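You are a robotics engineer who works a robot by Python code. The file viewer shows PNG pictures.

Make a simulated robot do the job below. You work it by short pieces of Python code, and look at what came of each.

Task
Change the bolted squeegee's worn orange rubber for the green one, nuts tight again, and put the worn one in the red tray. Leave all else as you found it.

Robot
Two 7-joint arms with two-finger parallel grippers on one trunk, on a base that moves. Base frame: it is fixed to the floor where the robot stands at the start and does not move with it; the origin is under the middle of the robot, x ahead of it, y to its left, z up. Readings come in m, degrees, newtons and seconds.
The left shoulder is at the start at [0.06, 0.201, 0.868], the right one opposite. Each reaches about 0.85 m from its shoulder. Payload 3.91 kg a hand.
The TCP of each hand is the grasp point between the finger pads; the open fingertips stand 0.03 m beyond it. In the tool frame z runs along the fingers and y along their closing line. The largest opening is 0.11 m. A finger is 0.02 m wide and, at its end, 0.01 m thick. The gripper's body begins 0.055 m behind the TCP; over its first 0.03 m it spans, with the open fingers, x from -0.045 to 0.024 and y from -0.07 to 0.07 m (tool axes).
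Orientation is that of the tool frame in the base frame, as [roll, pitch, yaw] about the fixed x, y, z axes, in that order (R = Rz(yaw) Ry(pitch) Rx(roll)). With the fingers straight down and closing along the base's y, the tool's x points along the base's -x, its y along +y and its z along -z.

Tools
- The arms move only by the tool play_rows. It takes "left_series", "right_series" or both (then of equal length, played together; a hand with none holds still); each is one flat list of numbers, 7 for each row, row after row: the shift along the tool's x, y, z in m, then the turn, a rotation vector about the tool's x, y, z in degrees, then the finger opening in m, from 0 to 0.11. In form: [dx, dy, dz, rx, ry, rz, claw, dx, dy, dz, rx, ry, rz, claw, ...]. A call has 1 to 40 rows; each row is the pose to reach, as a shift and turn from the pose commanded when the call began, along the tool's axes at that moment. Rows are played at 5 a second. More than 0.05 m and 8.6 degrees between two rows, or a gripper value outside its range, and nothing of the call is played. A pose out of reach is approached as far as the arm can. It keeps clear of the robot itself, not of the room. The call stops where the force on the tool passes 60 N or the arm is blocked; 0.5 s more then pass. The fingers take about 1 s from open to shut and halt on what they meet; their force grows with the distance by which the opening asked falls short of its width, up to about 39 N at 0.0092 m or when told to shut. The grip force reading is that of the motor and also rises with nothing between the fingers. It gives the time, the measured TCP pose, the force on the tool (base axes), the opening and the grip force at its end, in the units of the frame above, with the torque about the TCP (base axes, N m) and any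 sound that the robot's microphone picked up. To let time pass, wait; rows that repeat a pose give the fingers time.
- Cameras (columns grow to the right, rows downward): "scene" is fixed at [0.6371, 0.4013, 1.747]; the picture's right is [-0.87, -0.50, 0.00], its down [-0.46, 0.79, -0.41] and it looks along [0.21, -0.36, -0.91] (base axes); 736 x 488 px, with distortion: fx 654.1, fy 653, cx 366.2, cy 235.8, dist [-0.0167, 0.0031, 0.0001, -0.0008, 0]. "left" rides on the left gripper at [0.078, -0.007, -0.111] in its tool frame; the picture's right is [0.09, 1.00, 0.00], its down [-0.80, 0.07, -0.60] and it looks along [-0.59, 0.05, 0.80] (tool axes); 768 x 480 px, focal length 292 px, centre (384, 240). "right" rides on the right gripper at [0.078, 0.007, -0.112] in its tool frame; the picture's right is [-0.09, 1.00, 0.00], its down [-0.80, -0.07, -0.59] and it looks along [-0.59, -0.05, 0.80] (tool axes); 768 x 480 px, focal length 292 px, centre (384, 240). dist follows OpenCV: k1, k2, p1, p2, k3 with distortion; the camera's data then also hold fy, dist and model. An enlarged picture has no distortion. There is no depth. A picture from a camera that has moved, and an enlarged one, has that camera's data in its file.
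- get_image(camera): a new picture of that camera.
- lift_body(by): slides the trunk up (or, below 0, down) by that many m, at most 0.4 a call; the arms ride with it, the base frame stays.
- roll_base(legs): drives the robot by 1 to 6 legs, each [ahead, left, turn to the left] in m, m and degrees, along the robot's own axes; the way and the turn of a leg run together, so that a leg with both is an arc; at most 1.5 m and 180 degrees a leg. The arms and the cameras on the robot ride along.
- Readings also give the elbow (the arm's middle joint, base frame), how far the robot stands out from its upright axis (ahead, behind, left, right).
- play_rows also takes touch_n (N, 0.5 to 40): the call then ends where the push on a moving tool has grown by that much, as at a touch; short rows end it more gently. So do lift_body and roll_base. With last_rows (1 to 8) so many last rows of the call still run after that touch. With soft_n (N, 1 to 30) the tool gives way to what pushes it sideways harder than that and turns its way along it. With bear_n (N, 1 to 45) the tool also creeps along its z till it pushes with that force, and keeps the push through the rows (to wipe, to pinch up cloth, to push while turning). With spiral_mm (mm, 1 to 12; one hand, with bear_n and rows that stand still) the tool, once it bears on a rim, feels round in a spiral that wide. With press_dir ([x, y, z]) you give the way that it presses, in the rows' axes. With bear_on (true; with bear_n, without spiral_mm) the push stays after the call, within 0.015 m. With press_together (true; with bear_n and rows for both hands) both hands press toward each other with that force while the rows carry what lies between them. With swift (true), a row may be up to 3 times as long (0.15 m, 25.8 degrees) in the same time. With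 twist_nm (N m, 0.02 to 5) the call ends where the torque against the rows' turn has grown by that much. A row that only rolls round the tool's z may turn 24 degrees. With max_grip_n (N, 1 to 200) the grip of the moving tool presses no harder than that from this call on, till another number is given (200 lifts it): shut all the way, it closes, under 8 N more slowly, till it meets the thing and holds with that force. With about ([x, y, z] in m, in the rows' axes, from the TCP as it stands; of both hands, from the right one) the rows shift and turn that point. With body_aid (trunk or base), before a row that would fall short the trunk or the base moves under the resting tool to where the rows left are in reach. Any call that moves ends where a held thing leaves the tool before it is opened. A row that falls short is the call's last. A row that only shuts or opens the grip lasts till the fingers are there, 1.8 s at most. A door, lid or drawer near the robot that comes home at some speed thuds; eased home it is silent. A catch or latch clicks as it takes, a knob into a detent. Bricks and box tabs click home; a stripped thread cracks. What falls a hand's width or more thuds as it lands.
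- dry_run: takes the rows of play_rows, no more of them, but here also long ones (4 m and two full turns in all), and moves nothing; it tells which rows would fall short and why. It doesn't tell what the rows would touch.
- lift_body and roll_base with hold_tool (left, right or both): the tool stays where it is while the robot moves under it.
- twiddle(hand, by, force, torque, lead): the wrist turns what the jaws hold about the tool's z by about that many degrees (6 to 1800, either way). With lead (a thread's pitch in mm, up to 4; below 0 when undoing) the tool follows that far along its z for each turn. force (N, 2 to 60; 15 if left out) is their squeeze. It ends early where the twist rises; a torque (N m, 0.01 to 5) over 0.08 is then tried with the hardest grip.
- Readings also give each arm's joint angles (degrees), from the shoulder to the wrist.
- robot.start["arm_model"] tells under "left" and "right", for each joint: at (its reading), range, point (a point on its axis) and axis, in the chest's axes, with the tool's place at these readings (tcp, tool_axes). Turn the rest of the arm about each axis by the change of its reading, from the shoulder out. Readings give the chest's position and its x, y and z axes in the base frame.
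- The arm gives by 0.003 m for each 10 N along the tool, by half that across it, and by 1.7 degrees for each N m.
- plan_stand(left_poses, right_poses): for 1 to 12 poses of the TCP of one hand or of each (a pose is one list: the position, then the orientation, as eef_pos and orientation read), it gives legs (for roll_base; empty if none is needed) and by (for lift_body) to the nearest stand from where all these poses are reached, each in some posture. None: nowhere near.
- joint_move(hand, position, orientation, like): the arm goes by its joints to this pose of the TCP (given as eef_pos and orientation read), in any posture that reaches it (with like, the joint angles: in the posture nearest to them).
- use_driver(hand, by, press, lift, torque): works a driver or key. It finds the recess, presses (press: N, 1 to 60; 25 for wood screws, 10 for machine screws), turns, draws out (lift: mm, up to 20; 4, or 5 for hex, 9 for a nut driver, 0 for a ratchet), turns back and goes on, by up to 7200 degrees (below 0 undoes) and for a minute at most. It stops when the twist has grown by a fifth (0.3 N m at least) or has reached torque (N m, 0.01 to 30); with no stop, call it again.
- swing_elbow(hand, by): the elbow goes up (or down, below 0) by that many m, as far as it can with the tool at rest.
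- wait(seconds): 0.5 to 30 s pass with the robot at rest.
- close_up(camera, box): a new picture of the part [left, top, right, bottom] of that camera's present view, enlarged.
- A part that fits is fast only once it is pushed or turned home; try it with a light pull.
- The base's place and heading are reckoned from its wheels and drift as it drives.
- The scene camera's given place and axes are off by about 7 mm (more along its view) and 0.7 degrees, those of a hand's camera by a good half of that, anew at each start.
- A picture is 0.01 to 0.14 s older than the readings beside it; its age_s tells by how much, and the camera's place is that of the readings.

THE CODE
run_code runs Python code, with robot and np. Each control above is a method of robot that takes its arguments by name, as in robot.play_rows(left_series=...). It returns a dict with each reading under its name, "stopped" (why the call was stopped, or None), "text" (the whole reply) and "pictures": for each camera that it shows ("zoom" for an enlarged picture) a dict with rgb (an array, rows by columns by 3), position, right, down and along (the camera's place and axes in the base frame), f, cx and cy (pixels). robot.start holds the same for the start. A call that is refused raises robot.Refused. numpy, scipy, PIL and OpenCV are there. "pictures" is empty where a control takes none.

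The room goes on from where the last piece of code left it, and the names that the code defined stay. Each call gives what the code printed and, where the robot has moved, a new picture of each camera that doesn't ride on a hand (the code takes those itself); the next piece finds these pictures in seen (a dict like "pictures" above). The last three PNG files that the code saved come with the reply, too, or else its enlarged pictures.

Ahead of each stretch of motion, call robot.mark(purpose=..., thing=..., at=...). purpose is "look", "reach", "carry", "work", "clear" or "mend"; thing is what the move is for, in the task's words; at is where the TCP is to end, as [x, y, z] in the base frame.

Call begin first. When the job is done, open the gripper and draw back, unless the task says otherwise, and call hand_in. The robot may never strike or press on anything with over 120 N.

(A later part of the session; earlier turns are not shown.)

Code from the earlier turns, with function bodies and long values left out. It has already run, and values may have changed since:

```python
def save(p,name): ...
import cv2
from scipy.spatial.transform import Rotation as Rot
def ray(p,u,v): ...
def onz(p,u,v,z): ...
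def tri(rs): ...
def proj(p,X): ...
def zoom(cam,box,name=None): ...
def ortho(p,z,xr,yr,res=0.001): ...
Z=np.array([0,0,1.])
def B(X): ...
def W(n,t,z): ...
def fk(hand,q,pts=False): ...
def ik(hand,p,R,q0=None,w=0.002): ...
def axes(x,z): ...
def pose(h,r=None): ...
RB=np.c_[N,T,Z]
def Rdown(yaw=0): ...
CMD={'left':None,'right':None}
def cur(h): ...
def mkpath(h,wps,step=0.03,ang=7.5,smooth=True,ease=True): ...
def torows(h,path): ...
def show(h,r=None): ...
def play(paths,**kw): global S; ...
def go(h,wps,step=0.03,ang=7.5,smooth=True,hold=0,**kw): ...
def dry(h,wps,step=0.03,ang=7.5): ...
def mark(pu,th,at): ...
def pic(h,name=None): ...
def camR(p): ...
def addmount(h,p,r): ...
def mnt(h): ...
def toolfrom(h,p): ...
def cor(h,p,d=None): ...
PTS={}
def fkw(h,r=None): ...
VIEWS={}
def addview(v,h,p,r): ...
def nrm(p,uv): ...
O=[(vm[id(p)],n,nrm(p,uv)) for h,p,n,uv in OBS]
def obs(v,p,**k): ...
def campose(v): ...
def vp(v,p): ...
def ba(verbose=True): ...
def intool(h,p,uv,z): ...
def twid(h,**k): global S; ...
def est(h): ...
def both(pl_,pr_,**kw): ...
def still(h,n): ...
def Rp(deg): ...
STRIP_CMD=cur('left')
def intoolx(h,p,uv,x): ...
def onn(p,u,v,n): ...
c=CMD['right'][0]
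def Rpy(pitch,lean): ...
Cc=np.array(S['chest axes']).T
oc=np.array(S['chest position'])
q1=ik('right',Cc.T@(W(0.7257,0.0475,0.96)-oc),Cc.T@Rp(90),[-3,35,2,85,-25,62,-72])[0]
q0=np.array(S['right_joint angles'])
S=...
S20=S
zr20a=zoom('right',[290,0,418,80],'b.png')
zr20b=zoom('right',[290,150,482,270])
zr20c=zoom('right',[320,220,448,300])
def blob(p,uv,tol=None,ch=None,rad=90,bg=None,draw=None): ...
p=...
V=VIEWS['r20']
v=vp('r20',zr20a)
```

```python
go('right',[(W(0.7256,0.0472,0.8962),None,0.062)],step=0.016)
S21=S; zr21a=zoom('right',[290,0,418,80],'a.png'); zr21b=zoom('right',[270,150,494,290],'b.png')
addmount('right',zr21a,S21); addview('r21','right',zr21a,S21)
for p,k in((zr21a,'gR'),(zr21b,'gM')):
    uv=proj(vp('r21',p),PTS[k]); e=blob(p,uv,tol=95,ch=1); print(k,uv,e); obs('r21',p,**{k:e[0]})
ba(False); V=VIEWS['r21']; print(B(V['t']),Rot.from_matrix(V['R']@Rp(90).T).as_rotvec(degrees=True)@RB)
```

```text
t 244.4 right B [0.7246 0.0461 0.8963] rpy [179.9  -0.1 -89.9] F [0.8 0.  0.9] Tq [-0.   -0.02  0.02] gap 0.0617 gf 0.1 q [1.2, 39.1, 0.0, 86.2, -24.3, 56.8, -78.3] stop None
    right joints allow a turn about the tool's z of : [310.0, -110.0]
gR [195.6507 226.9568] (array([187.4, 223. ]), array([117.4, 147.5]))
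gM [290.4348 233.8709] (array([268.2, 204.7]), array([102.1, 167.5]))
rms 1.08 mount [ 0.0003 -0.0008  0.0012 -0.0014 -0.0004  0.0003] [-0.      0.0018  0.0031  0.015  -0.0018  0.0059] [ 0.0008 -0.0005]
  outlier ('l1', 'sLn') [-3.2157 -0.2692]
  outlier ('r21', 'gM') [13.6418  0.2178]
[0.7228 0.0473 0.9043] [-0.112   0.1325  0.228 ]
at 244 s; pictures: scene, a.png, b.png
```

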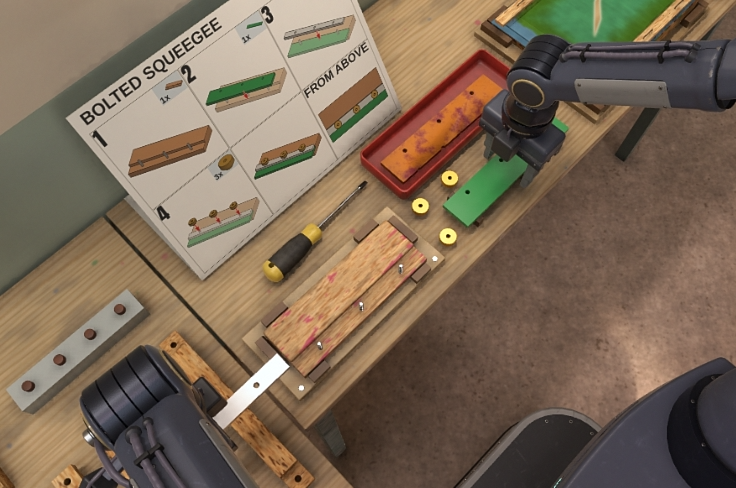

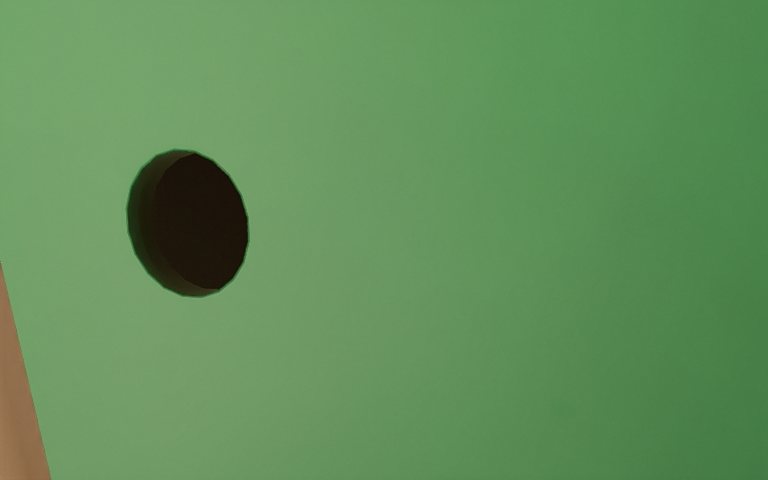

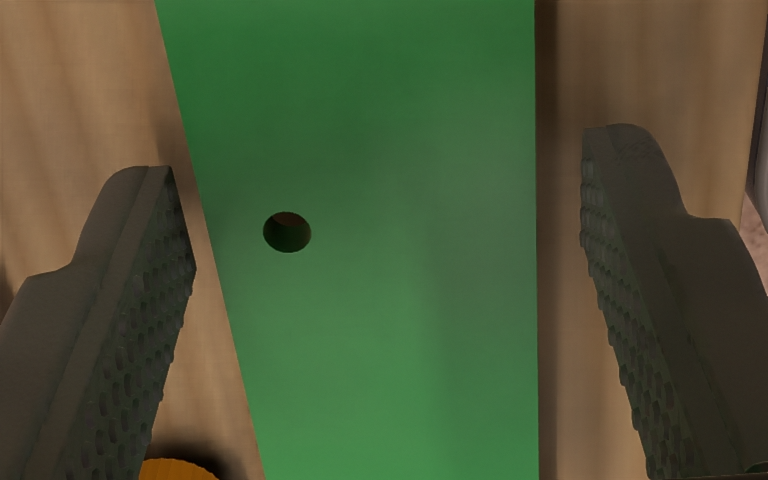

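```python
O[:]=[o for o in O if o[:2]!=('r21','gM')]; obs('r21',zr21b,gM=(287.5,232))
ba(False); V=VIEWS['r21']; print(B(V['t']),Rot.from_matrix(V['R']@Rp(90).T).as_rotvec(degrees=True)@RB)
go('right',[(None,None,0.044)])
S22=S; zr22a=zoom('right',[290,0,418,80],'a.png'); zr22b=zoom('right',[310,180,438,260],'b.png')
```

```text
rms 0.54 mount [ 0.0004 -0.0007  0.0012 -0.0018 -0.0007  0.0006] [ 0.      0.0018  0.0031  0.0145 -0.0023  0.0064] [ 0.0008 -0.0005]
  outlier ('l1', 'sLn') [-3.3171 -0.243 ]
[0.7245 0.0474 0.8958] [-0.0964  0.1304  0.0621]
t 245.6 right B [0.7242 0.0463 0.8968] rpy [179.8  -0.1 -89.9] F [-0.2 -1.7  2.8] Tq [ 0.04 -0.01  0.01] gap 0.0496 gf 23.4 q [1.2, 39.0, 0.0, 86.2, -24.3, 56.9, -78.3] stop None
    left_mean force : [0.1, 0.01, -1.29]
    right_mean force : [0.25, 0.06, 0.33]
    right joints allow a turn about the tool's z of : [310.0, -110.0]
at 246 s; pictures: scene, a.png, b.png
```

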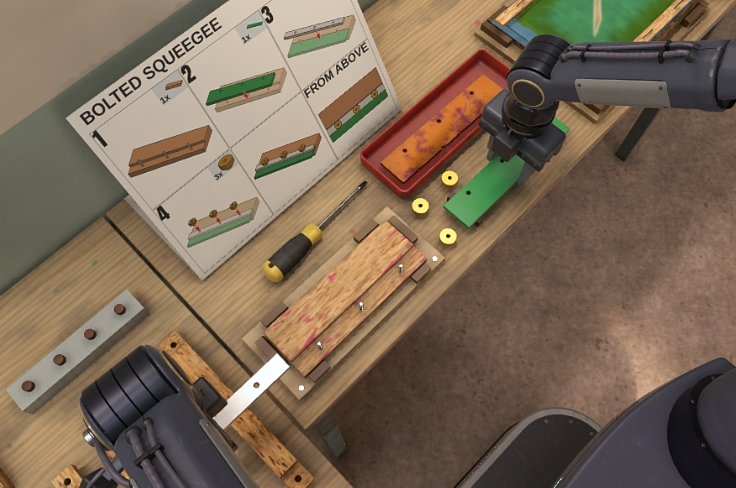

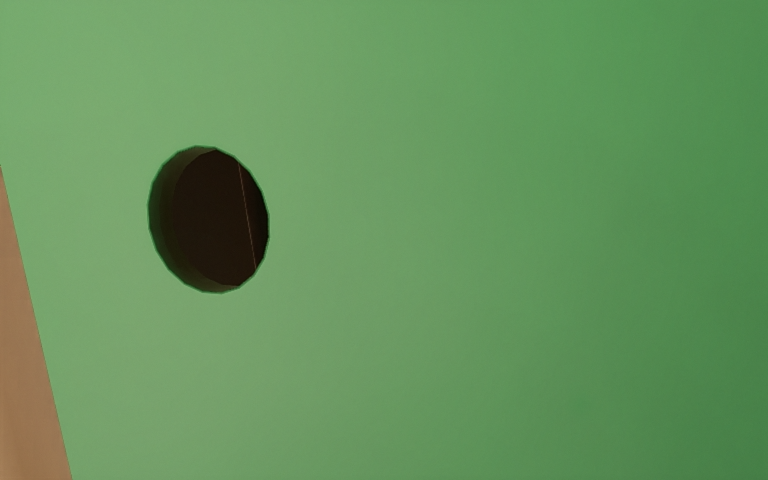

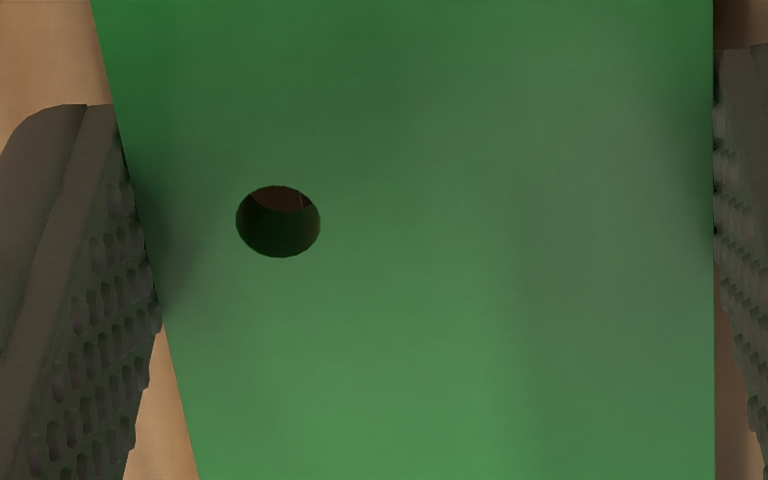

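```python
c,Rc=cur('right')
mark('carry','green rubber',W(0.708,0.366,0.912))
go('right',[(c+0.012*Z,None,None)],step=0.005,touch_n=8)
if not S['stopped']:
    go('right',[(c+0.05*Z,None,None),(W(0.71,0.11,0.965),None,None),(W(0.682,0.33,0.968),None,None),(W(0.682,0.366,0.96),None,None)],step=0.025)
S23=S; pr23=pic('right','c.png'); zr23a=zoom('right',[260,0,388,80],'a.png'); zr23b=zoom('right',[270,150,494,290],'b.png')
```

```text
t 246.9 right B [0.7264 0.047  0.9091] rpy [179.8  -0.1 -89.9] F [ 0.1 -0.1 -1.2] Tq [ 0.02 -0.01 -0.03] gap 0.0496 gf 23.3 q [0.8, 38.2, 0.3, 85.2, -24.0, 58.8, -78.5] stop None
    right joints allow a turn about the tool's z of : [310.0, -110.0]
t 251.1 right B [0.6827 0.3682 0.9601] rpy [180.   0. -90.] F [ 0.3 -0.  -1.5] Tq [ 0.   -0.01 -0.01] gap 0.0496 gf 23.8 q [-32.9, 51.9, 6.4, 72.6, -22.3, 69.7, -43.1] stop None
    right joints allow a turn about the tool's z of : [260.0, -140.0]
at 251 s; pictures: scene, c.png, a.png, b.png
```

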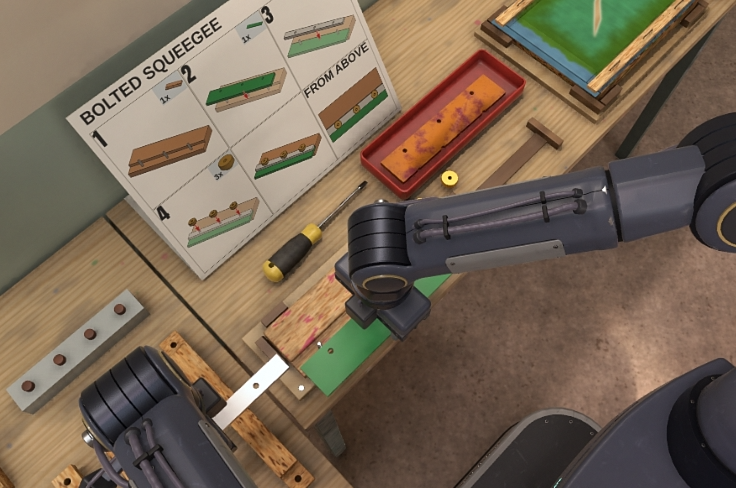

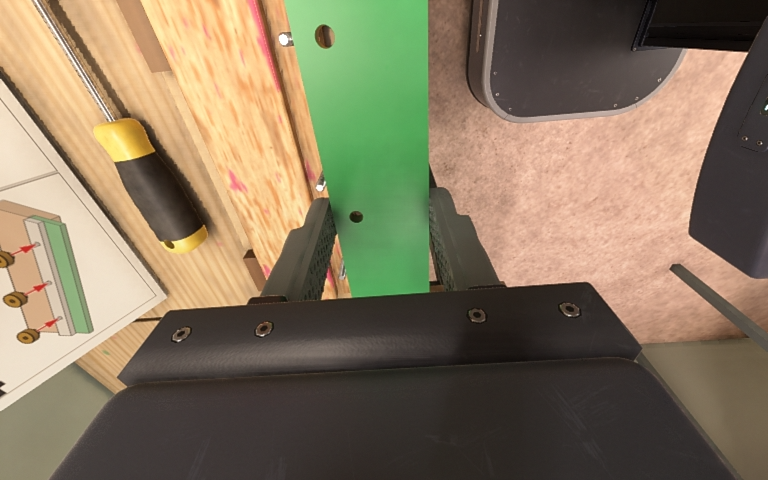

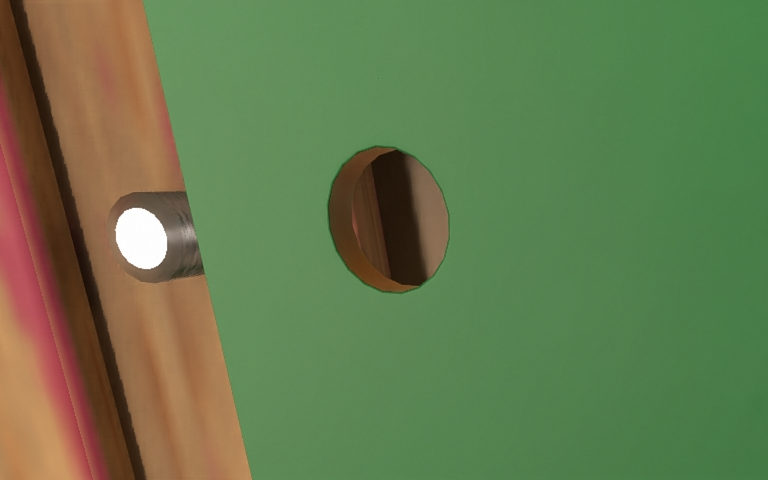

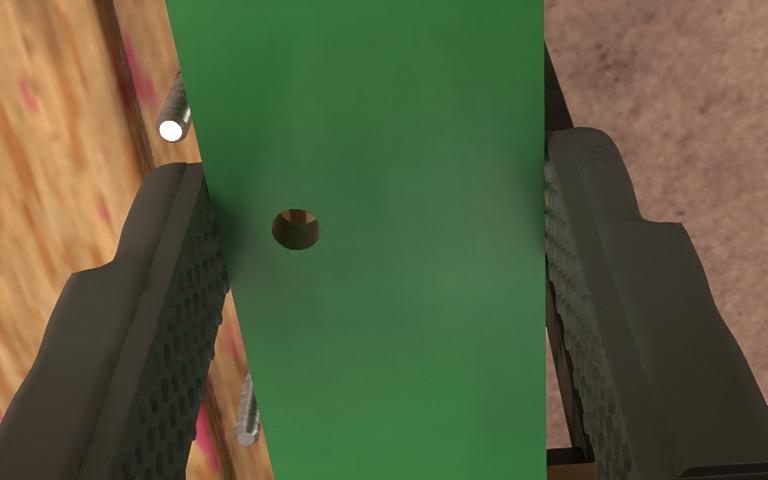

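```python
zr23c=zoom('right',[300,240,396,300],'a.png'); zr23d=zoom('right',[290,165,386,225],'b.png')
eR=blob(zr23a,(141,238),tol=200); eM=blob(zr23d,(238,184),tol=225); print(eR,eM)
addview('r23','right',zr23a,S23); V=VIEWS['r23']
hR=intool('right',zr23a,(389,219.5),0.0224); hM=intool('right',zr22b,(278,221.5),0.0224); print(hR,hM,np.linalg.norm(hR-hM))
print('edges',[intool('right',p,uv,0.0224) for p,uv in((zr23a,(143,0)),(zr23a,(252,479)),(zr23b,(166,0)),(zr23b,(274,479)),(zr23b,(544,0)),(zr23b,(547,479)))])
for z in(0.060,0.0607,0.0615):
    a=intool('right',zr23a,eR[0],z);b=intool('right',zr23d,eM[0],z);c_=intool('right',zr23b,(246,437),z); print(a,b,c_,np.linalg.norm(a-b),np.linalg.norm(b-c_))
print([B(onz(vp('r23',p),*uv,0.8994)) for p,uv in((zr23a,eR[0]),(zr23d,eM[0]),(zr23b,(246,437)))],B(V['t']),Rot.from_matrix(V['R']@Rp(90).T).as_rotvec(degrees=True)@RB)
```

```text
(array([140.9, 238. ]), array([47.7, 62. ])) (array([237.6, 184.7]), array([41.7, 49.5]))
[ 0.0783 -0.0129  0.0224] [ 0.0007 -0.0128  0.0224] 0.07761630402992235
edges [array([ 0.0899, -0.0248,  0.0224]), array([ 0.0653, -0.0249,  0.0224]), array([ 0.0372, -0.0247,  0.0224]), array([-0.0517, -0.0248,  0.0224]), array([0.0325, 0.0249, 0.0224]), array([-0.0564,  0.025 ,  0.0224])]
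[ 0.0791 -0.039   0.06  ] [ 0.0016 -0.0389  0.06  ] [-0.0751 -0.0387  0.06  ] 0.07745264070303537 0.07668394667774935
[ 0.0791 -0.0392  0.0607] [ 0.0013 -0.0391  0.0607] [-0.0757 -0.0389  0.0607] 0.0777744849707858 0.07700259673851798
[ 0.0791 -0.0394  0.0615] [ 0.001  -0.0393  0.0615] [-0.0764 -0.0391  0.0615] 0.078142306991072 0.07736676823653928
[array([0.7214, 0.2889, 0.8994]), array([0.7213, 0.3665, 0.8994]), array([0.7211, 0.4434, 0.8994])] [0.6823 0.368  0.9598] [0.0007 0.0098 0.0107]
at 251 s; pictures: a.png, b.png
```

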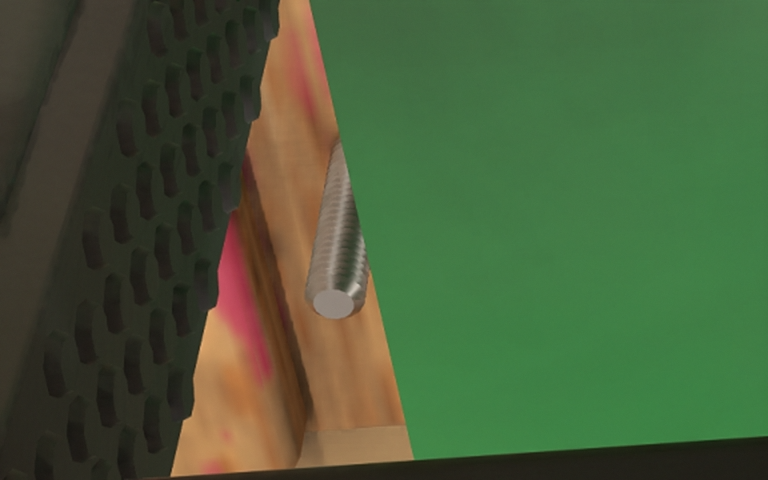

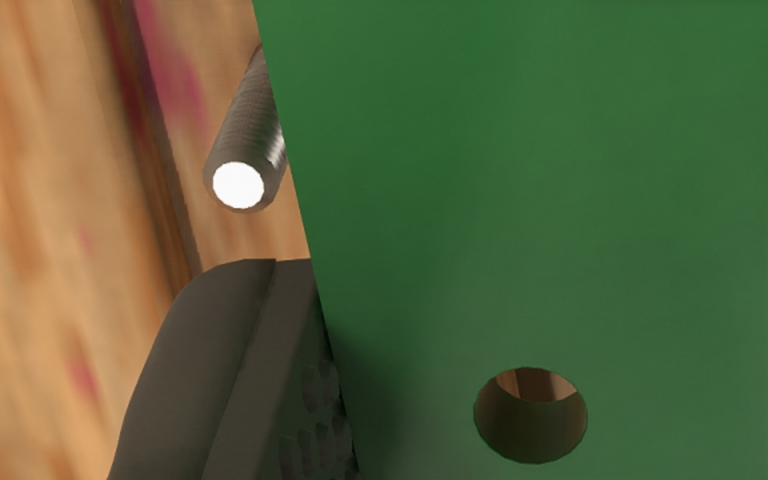

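```python
zr23w=zoom('right',[130,0,386,160])
go('right',[(W(0.7075,0.3668,0.945),None,None),(W(0.7085,0.3668,0.934),None,None)],step=0.01)
S24=S; pr24=pic('right','c.png'); zr24a=zoom('right',[260,0,388,80],'a.png'); zoom('scene',[280,300,380,400],'b.png')
addview('r24','right',zr24a,S24); V=VIEWS['r24']; print(B(V['t']),Rot.from_matrix(V['R']@Rp(90).T).as_rotvec(degrees=True)@RB)
```

```text
t 252.8 right B [0.7073 0.3672 0.9322] rpy [180.   0. -90.] F [-0.2  0.1 -1.4] Tq [-0.01  0.02  0.  ] gap 0.0496 gf 23.6 q [-31.0, 56.7, 5.8, 68.2, -23.0, 68.6, -45.2] stop None
    right joints allow a turn about the tool's z of : [260.0, -140.0]
[0.7072 0.3668 0.933 ] [-0.0404  0.0211  0.0296]
at 253 s; pictures: scene, c.png, a.png, b.png
```

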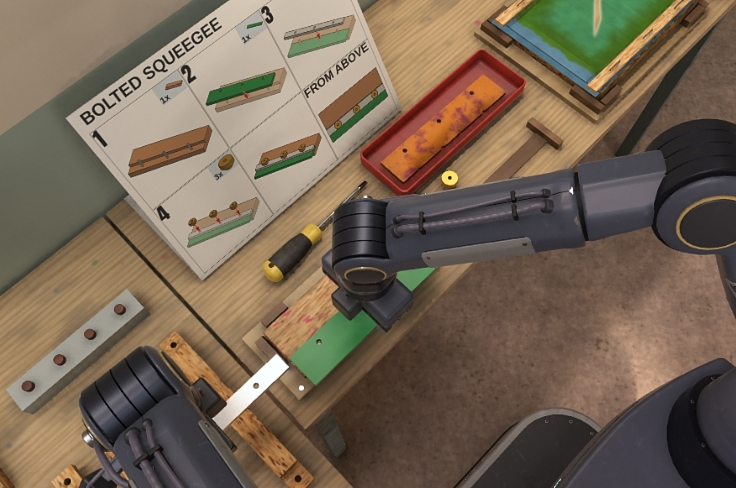

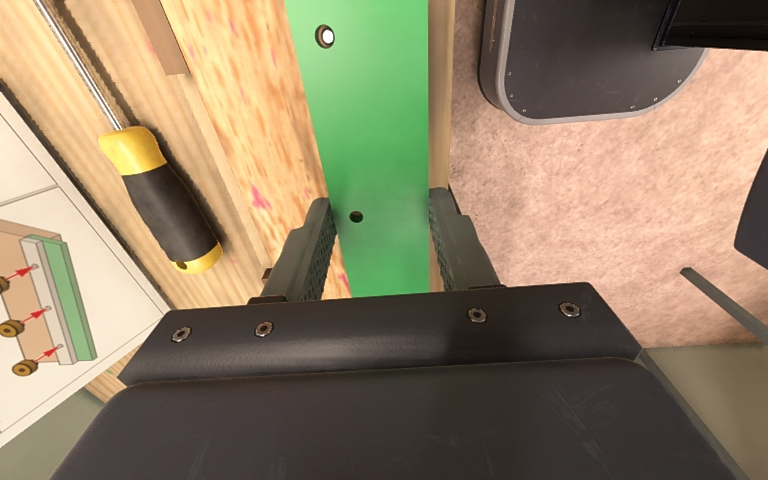

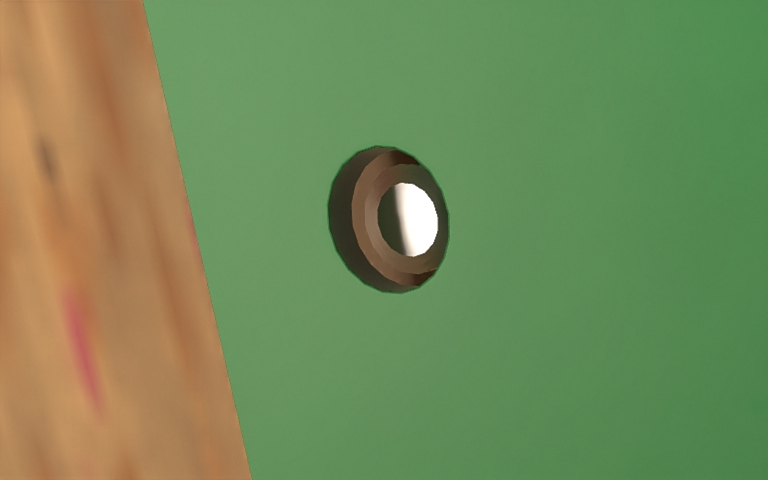

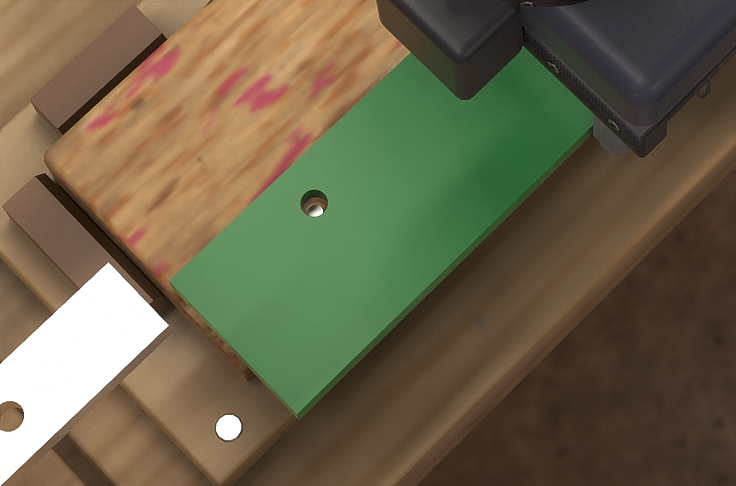

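```python
d=intool('right',zr24a,(407.5,219.5),0.0336)-hR; print(d)
c,Rc=cur('right'); dw=Rc@np.array([d[0],d[1],0])
go('right',[(c+dw-0.002*Z,None,None),(c+dw-0.024*Z,None,None)],step=0.002,touch_n=4)
S25=S; zr25a=zoom('right',[260,0,388,80],'a.png'); zoom('right',[270,150,494,290],'c.png'); zoom('scene',[280,300,380,400],'b.png')
```

```text
[-0.0001 -0.0006  0.0112]
t 256.1 right B [0.7099 0.3666 0.914 ] rpy [180.   0. -90.] F [ 0.5 -0.1 -0.5] Tq [0.03 0.03 0.01] gap 0.0496 gf 23.8 q [-30.4, 58.3, 5.5, 68.7, -23.4, 66.3, -45.1] stop stopped in row 14 (right hand): the force on the tool changed by as much as was asked; the commanded pose now lies on the row's line, as far along as the tool got
    right joints allow a turn about the tool's z of : [260.0, -140.0]
    stopped in row 14 (right hand) : the force on the tool changed by as much as was asked; the commanded pose now lies on the row's line, as far along as the tool got
at 256 s; pictures: scene, a.png, c.png, b.png
```

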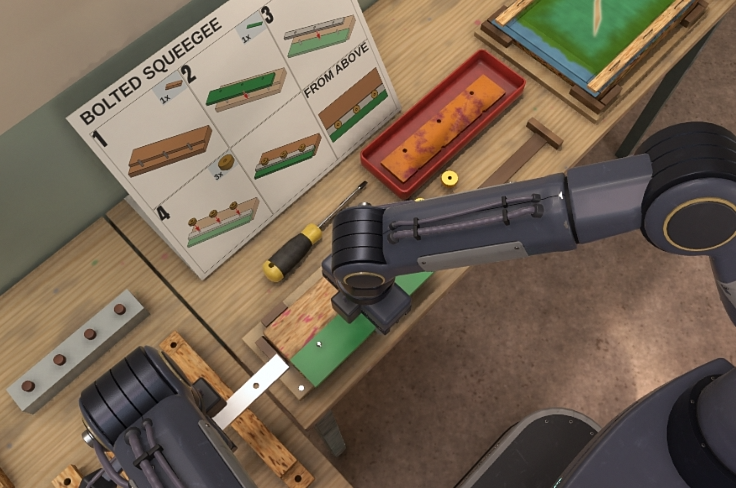

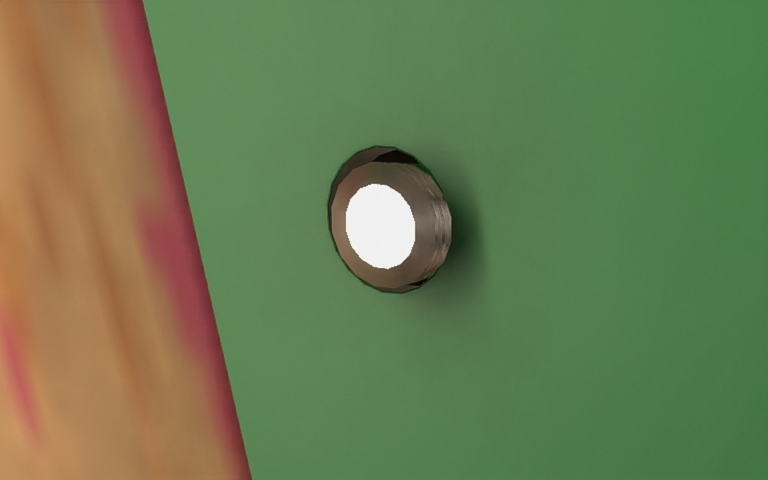

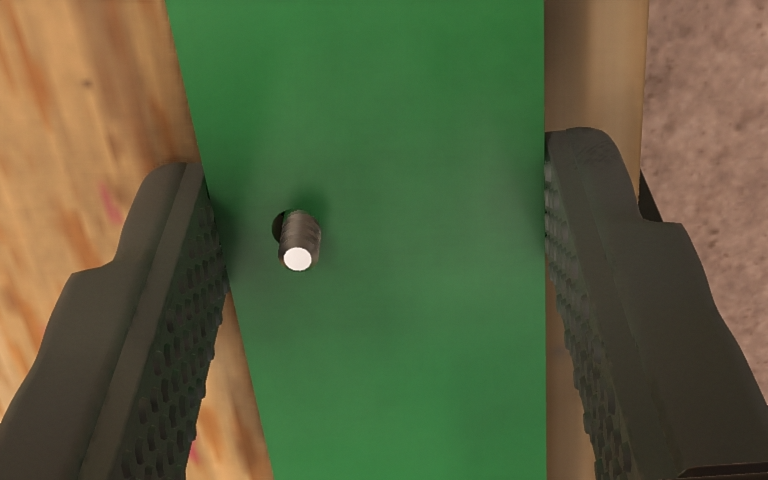

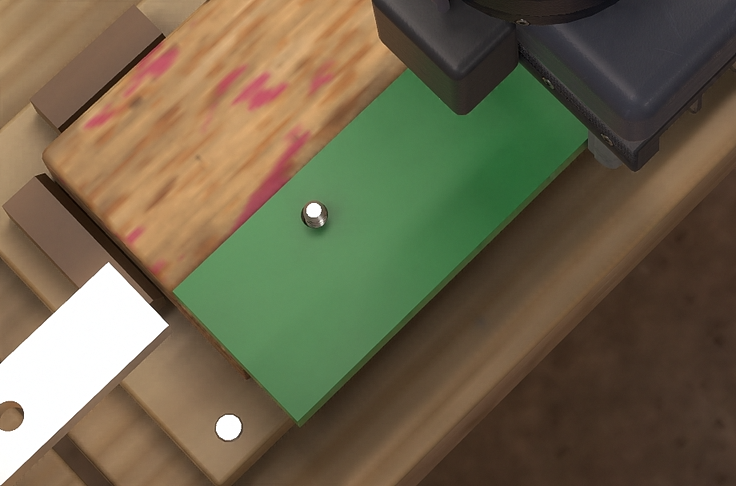

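```python
t,R=est('right'); cc=c+dw; CMD['right']=(np.array([cc[0],cc[1],t[2]]),Rc); c=CMD['right'][0]
mark('clear','green rubber',c+0.002*Z)
go('right',[(c+W(-0.001,0,0.001),None,0.062)])
S26=S; zr26a=zoom('right',[260,0,388,80],'a.png'); zr26b=zoom('right',[270,150,494,290],'c.png'); zoom('scene',[280,300,380,400],'b.png')
```

```text
t 256.9 right B [0.7091 0.367  0.9138] rpy [179.9   0.  -90. ] F [-0.1  0.3 -0.3] Tq [ 0.01 -0.02  0.02] gap 0.0619 gf 0.1 q [-30.5, 58.3, 5.5, 68.9, -23.4, 66.3, -45.0] stop None
    right joints allow a turn about the tool's z of : [260.0, -140.0]
at 257 s; pictures: scene, a.png, c.png, b.png
```

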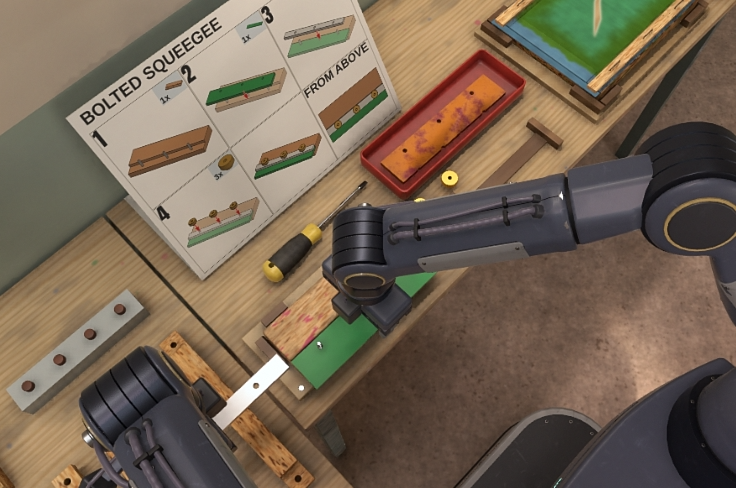

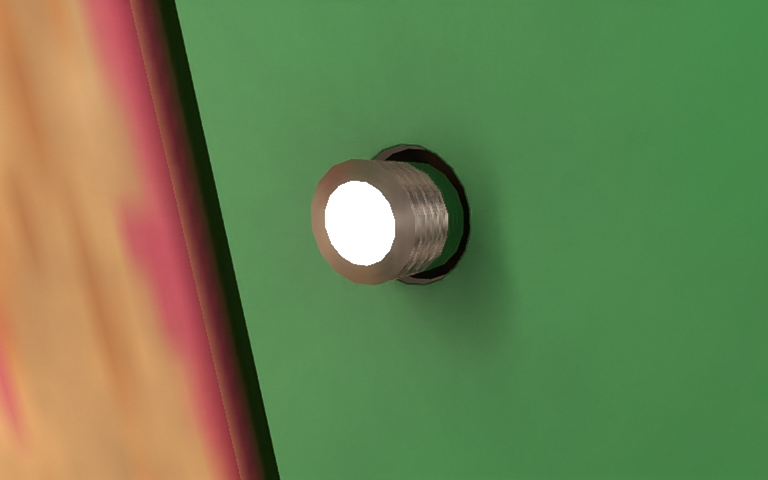

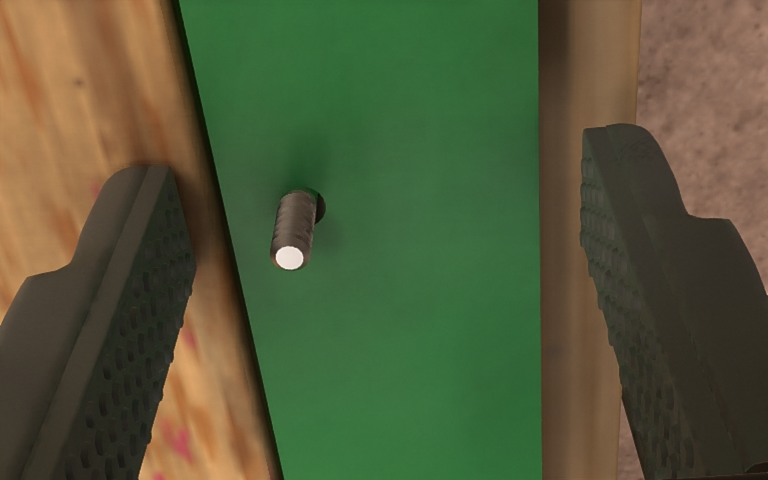

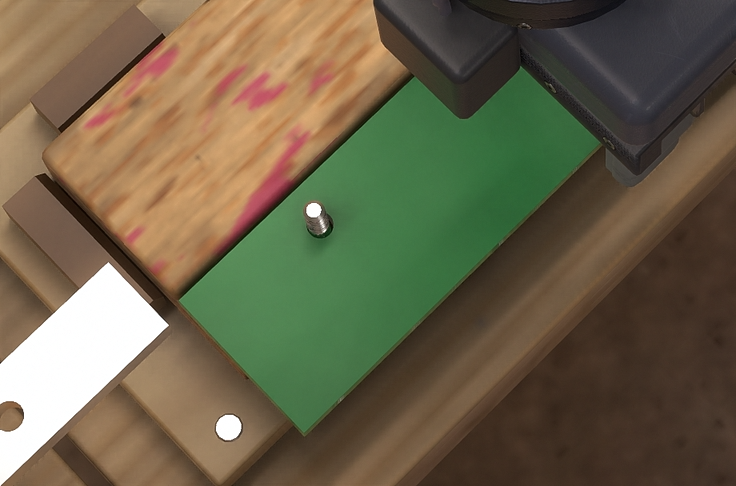

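```python
addview('r26','right',zr26a,S26)
print([B(onz(vp('r26',p),*uv,0.8994)) for p,uv in((zr26a,(360,223)),(zr26b,(289.5,258)))],[B(onz(vp('r26',p),*uv,0.8828)) for p,uv in((zr26b,(178,0)),(zr26b,(538,0)),(zr26b,(284,479)),(zr26b,(541,479)))])
c,Rc=cur('right'); sc,sR=STRIP_CMD
mark('carry','clamp strip',sc)
pR=mkpath('right',[(c+0.035*Z,None,None),(W(0.713,0.21,0.955),None,0.04),(W(0.713,0.1944,0.925),Rdown(90),0.038)],step=0.025)
pL=still('left',4)+mkpath('left',[(sc+W(0,0.03,0.055),None,None),(sc+0.04*Z,None,None),(sc+0.021*Z,None,None)],step=0.024)
both(pL,pR)
S27=S; zl27a=zoom('left',[340,0,468,80],'a.png'); zl27b=zoom('left',[300,170,492,290],'b.png'); zr27=zoom('right',[300,140,480,260],'c.png'); pl27=pic('left')
```

```text
[array([0.7218, 0.2888, 0.8994]), array([0.7218, 0.3667, 0.8994])] [array([0.7338, 0.3329, 0.8828]), array([0.6832, 0.3377, 0.8828]), array([0.7337, 0.428 , 0.8828]), array([0.6835, 0.4328, 0.8828])]
t 261.4 left B [0.7216 0.3639 0.9368] rpy [180.    0.   90.1] F [-0.1 -0.3 -0.8] Tq [ 0.01 -0.02 -0.01] gap 0.0218 gf 22.4 q [-10.4, 43.8, 13.2, 82.3, -31.0, 65.5, -52.9] stop None
    left joints allow a turn about the tool's z of : [130.0, -280.0]
    right joints allow a turn about the tool's z of : [290.0, -130.0]
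t 261.4 right B [0.7118 0.1949 0.9242] rpy [179.8   0.  -90. ] F [-0.8 -0.   0.5] Tq [ 0.01  0.01 -0.04] gap 0.0368 gf 0.0 q [-14.4, 42.4, 3.9, 85.4, -24.9, 61.1, -59.5] stop None
    left joints allow a turn about the tool's z of : [130.0, -280.0]
    right joints allow a turn about the tool's z of : [290.0, -130.0]
at 261 s; pictures: scene, a.png, b.png, c.png
```

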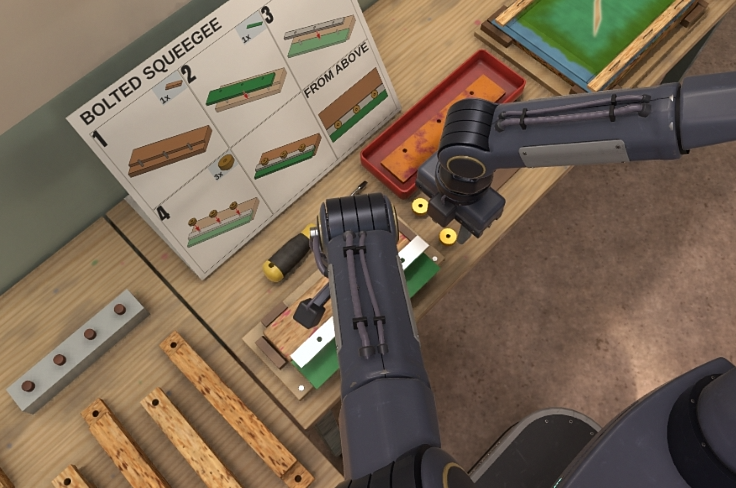

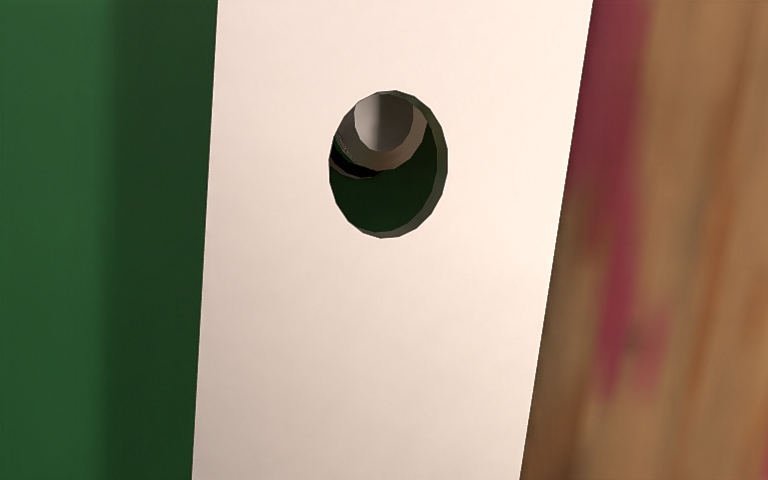

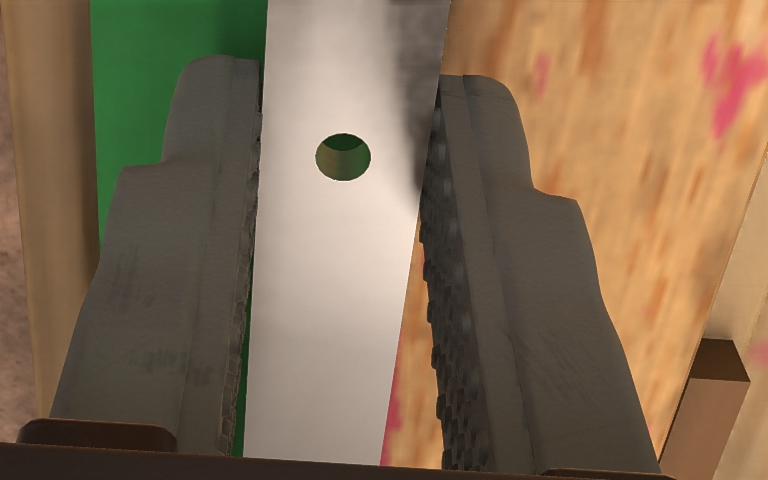

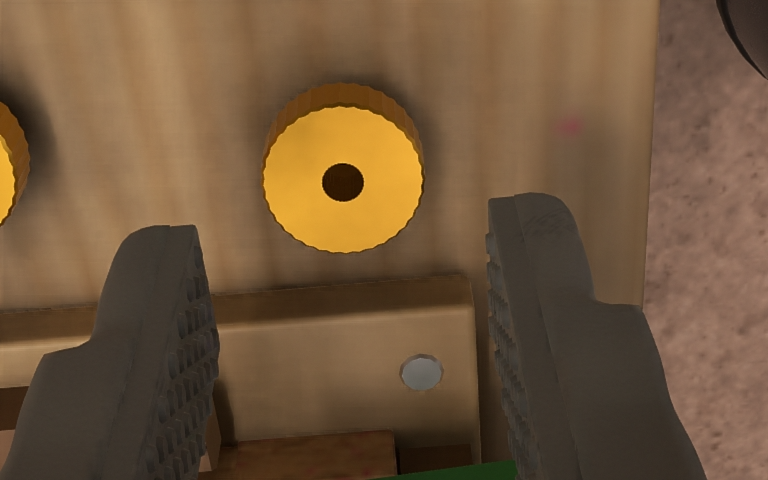

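```python
hL=intool('left',zl27a,(388.5,164.5),0.0228)
t,R=est('left'); print(B(t),Rot.from_matrix(R@Rdown(-90).T).as_rotvec(degrees=True)@RB)
d=intool('left',zl27a,(384,115.5),t[2]-0.8994)-hL; print(hL,d)
c,Rc=cur('left'); dw=Rc@np.array([d[0],d[1],0]); print(B(c+dw))
go('left',[(c+0.8*dw-0.0035*Z,None,None)],step=0.002)
zl28a=zoom('left',[340,0,468,80],'a.png')
```

```text
[0.7219 0.3635 0.9368] [-0.001  -0.0813  0.1017]
[ 0.0778 -0.0001  0.0228] [0.0026 0.0002 0.0146]
[0.722  0.3684 0.9332]
t 262.4 left B [0.7215 0.3659 0.9325] rpy [179.9   0.   90.1] F [ 0.6 -0.3 -0.8] Tq [-0.02  0.   -0.02] gap 0.0218 gf 22.6 q [-10.1, 43.9, 13.0, 82.9, -31.2, 64.7, -52.9] stop None
    left joints allow a turn about the tool's z of : [130.0, -280.0]
at 262 s; pictures: scene, a.png
```

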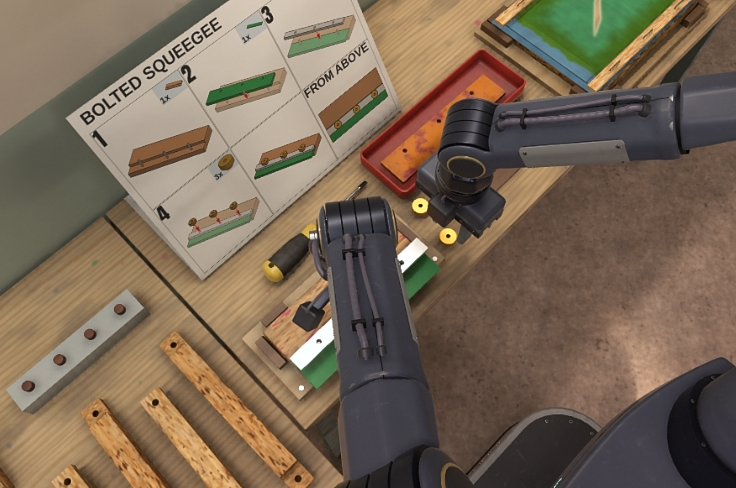

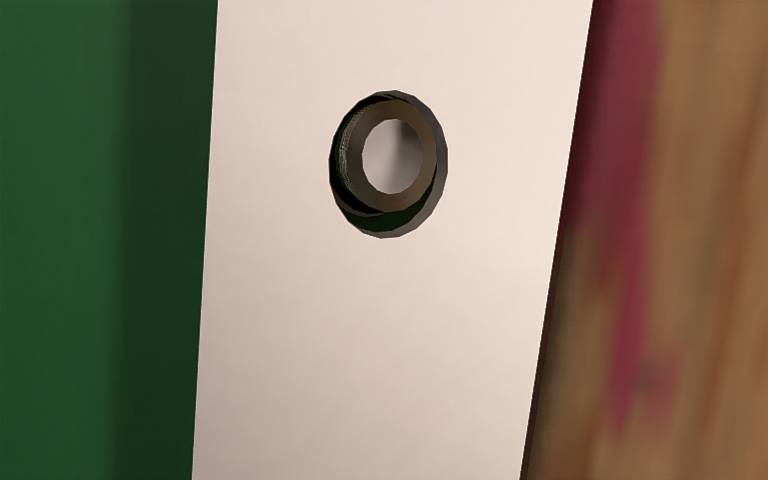

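```python
d=intool('left',zl28a,(392,156.5),0.033)-hL; print(d)
c,Rc=cur('left')
go('left',[(c+W(0.0002,-0.0003,-0.022),None,None)],step=0.002,touch_n=6)
S29=S; zl29a=zoom('left',[340,0,468,80],'a.png'); zl29b=zoom('left',[300,170,492,290],'b.png'); print(B(est('left')[0]))
```

```text
[0.0004 0.0008 0.0102]
t 265.5 left B [0.7199 0.367  0.9148] rpy [-180.    -0.1   90.1] F [ 0.3 -0.5 -0.6] Tq [0.02 0.01 0.01] gap 0.0218 gf 23.0 q [-9.7, 45.3, 12.4, 84.0, -31.9, 62.3, -52.4] stop stopped in row 13 (left hand): the force on the tool changed by as much as was asked; the commanded pose now lies on the row's line, as far along as the tool got
    left joints allow a turn about the tool's z of : [130.0, -280.0]
    stopped in row 13 (left hand) : the force on the tool changed by as much as was asked; the commanded pose now lies on the row's line, as far along as the tool got
[0.7192 0.3669 0.9149]
at 265 s; pictures: scene, a.png, b.png
```

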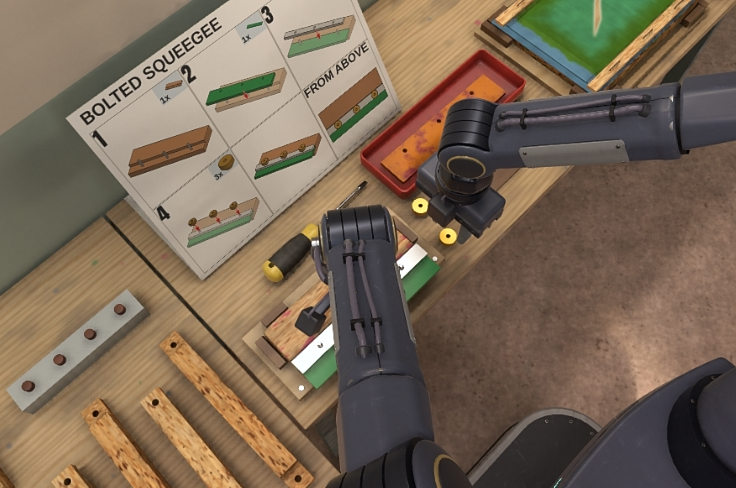

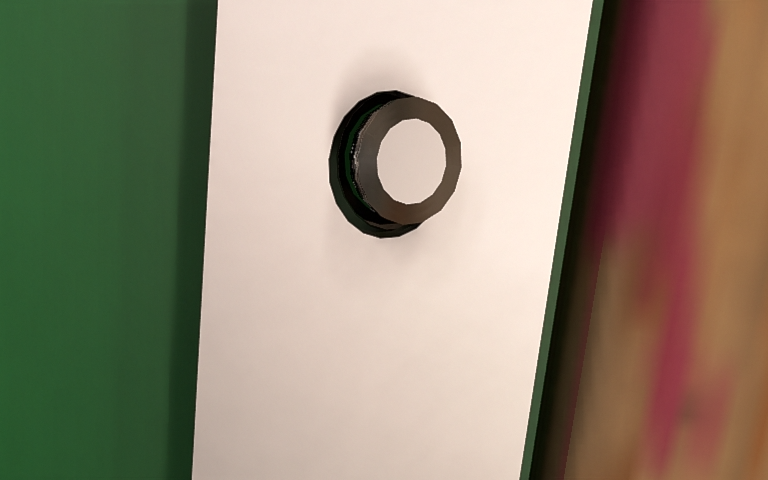

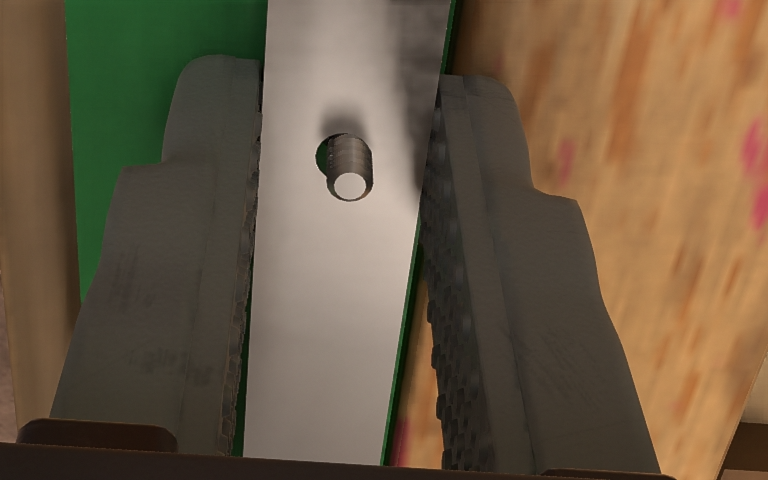

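```python
t,R=est('left'); CMD['left']=(W(0.7215,0.3672,t[2]),Rdown(-90)); c=CMD['left'][0]
mark('clear','clamp strip',W(0.63,0.65,1.14))
go('left',[(None,None,0.036)])
t,R=est('right'); d=intool('right',zr27,(343,182),t[2]-0.8648); print(d,B(t+R@d))
cr,Rr=cur('right'); tg=t+R@d; tg[2]=0.8858
pL=mkpath('left',[(c+0.04*Z,None,None),(W(0.70,0.45,1.02),Rdown(-65),None),(W(0.63,0.65,1.14),Rdown(0),None)],step=0.03,ang=8)
pR=still('right',6)+mkpath('right',[(tg,None,0.034)],step=0.006)
mark('reach','first nut',tg)
both(pL,pR)
zr30=zoom('right',[300,140,480,260],'a.png'); pic('left','b.png'); print(B(est('right')[0]))
```

```text
t 266.2 left B [0.7205 0.3666 0.9152] rpy [-180.    -0.1   90.1] F [ 0.4 -0.7  0.3] Tq [0.02 0.04 0.  ] gap 0.0358 gf 0.0 q [-9.7, 45.4, 12.4, 83.8, -31.8, 62.4, -52.4] stop None
    left_mean force : [-0.23, 0.28, 0.09]
    right_mean force : [-0.08, 0.29, 0.03]
    left joints allow a turn about the tool's z of : [130.0, -280.0]
[ 0.0001 -0.001   0.0593] [0.7127 0.1948 0.8648]
t 270.4 left B [0.628  0.6487 1.1397] rpy [179.8  -0.2 179.8] F [0.7 0.6 0.4] Tq [ 0.03  0.02 -0.02] gap 0.0358 gf 0.0 q [1.9, 9.1, -5.4, 77.5, -19.2, 90.7, -7.3] stop None
    left joints allow a turn about the tool's z of : [170.0, -180.0]
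    right joints allow a turn about the tool's z of : [290.0, -130.0]
t 270.4 right B [0.7114 0.196  0.886 ] rpy [179.8  -0.1 -90. ] F [0.2 0.4 0.1] Tq [-0.01  0.02  0.01] gap 0.0338 gf 0.1 q [-13.5, 46.1, 3.0, 86.8, -26.1, 55.8, -58.6] stop None
    left joints allow a turn about the tool's z of : [170.0, -180.0]
    right joints allow a turn about the tool's z of : [290.0, -130.0]
[0.7115 0.1955 0.8861]
at 270 s; pictures: scene, a.png, b.png
```

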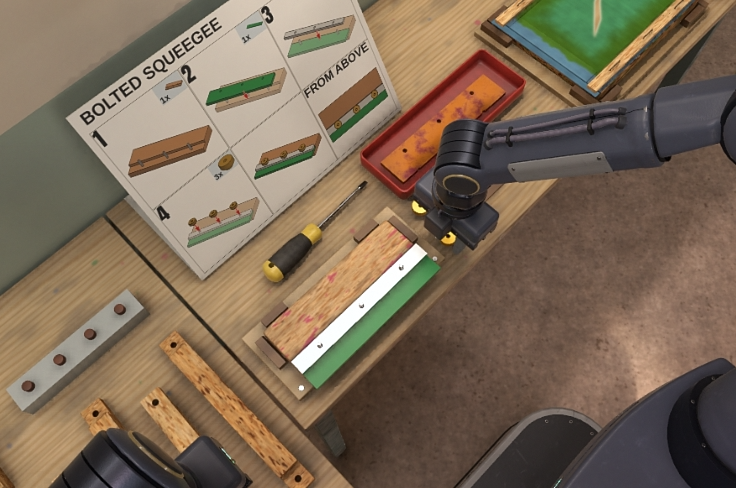

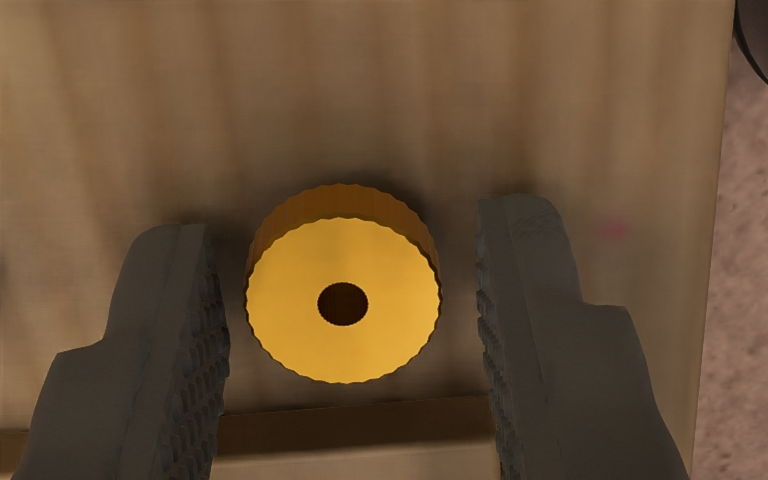

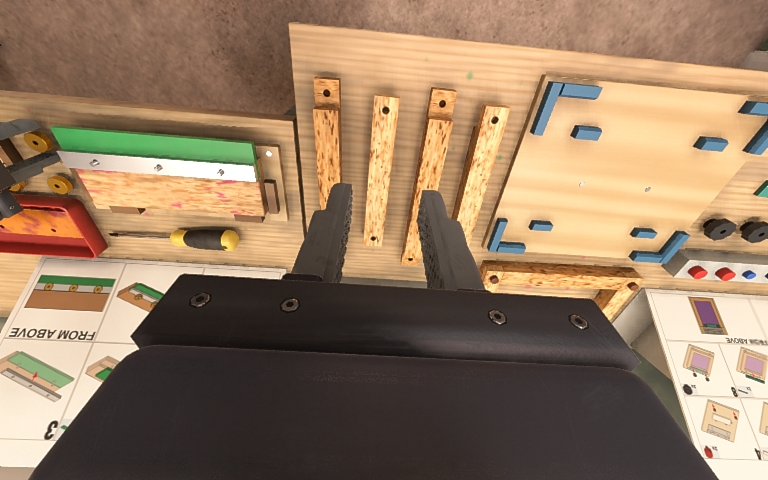

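```python
go('right',[(None,None,0.0205)])
c,Rc=cur('right')
mark('carry','first nut',W(0.7213,0.3664,0.933))
go('right',[(c+0.03*Z,Rdown(92),None),(W(0.714,0.205,0.955),Rdown(110),None),(W(0.7213,0.355,0.962),Rdown(176),None),(W(0.7213,0.3664,0.952),Rdown(180),None),(W(0.7213,0.3664,0.941),Rdown(180),None)],step=0.018,ang=8)
S31=S; zr31=zoom('right',[300,140,480,260],'a.png'); zr31l=zoom('right',[190,170,318,250],'b.png'); zr31r=zoom('right',[460,150,588,230],'c.png')
```

```text
t 271.3 right B [0.7116 0.1959 0.8863] rpy [179.6   0.1 -90.1] F [ 1.3 -1.1  1.8] Tq [-0.04 -0.09 -0.03] gap 0.0253 gf 19.4 q [-13.5, 46.1, 3.0, 86.7, -26.1, 56.0, -58.6] stop None
    left_mean force : [-0.28, -0.16, -0.26]
    right_mean force : [-0.08, 0.07, 0.21]
    right joints allow a turn about the tool's z of : [290.0, -130.0]
t 275.1 right B [0.7207 0.3686 0.9416] rpy [179.9  -0.1  -0.2] F [ 0.4 -0.2 -0.3] Tq [ 0.    0.   -0.01] gap 0.0253 gf 18.7 q [-21.9, 60.1, 23.7, 63.7, -37.8, 75.8, -129.0] stop None
    right joints allow a turn about the tool's z of : [340.0, -50.0]
at 275 s; pictures: scene, a.png, b.png, c.png
```

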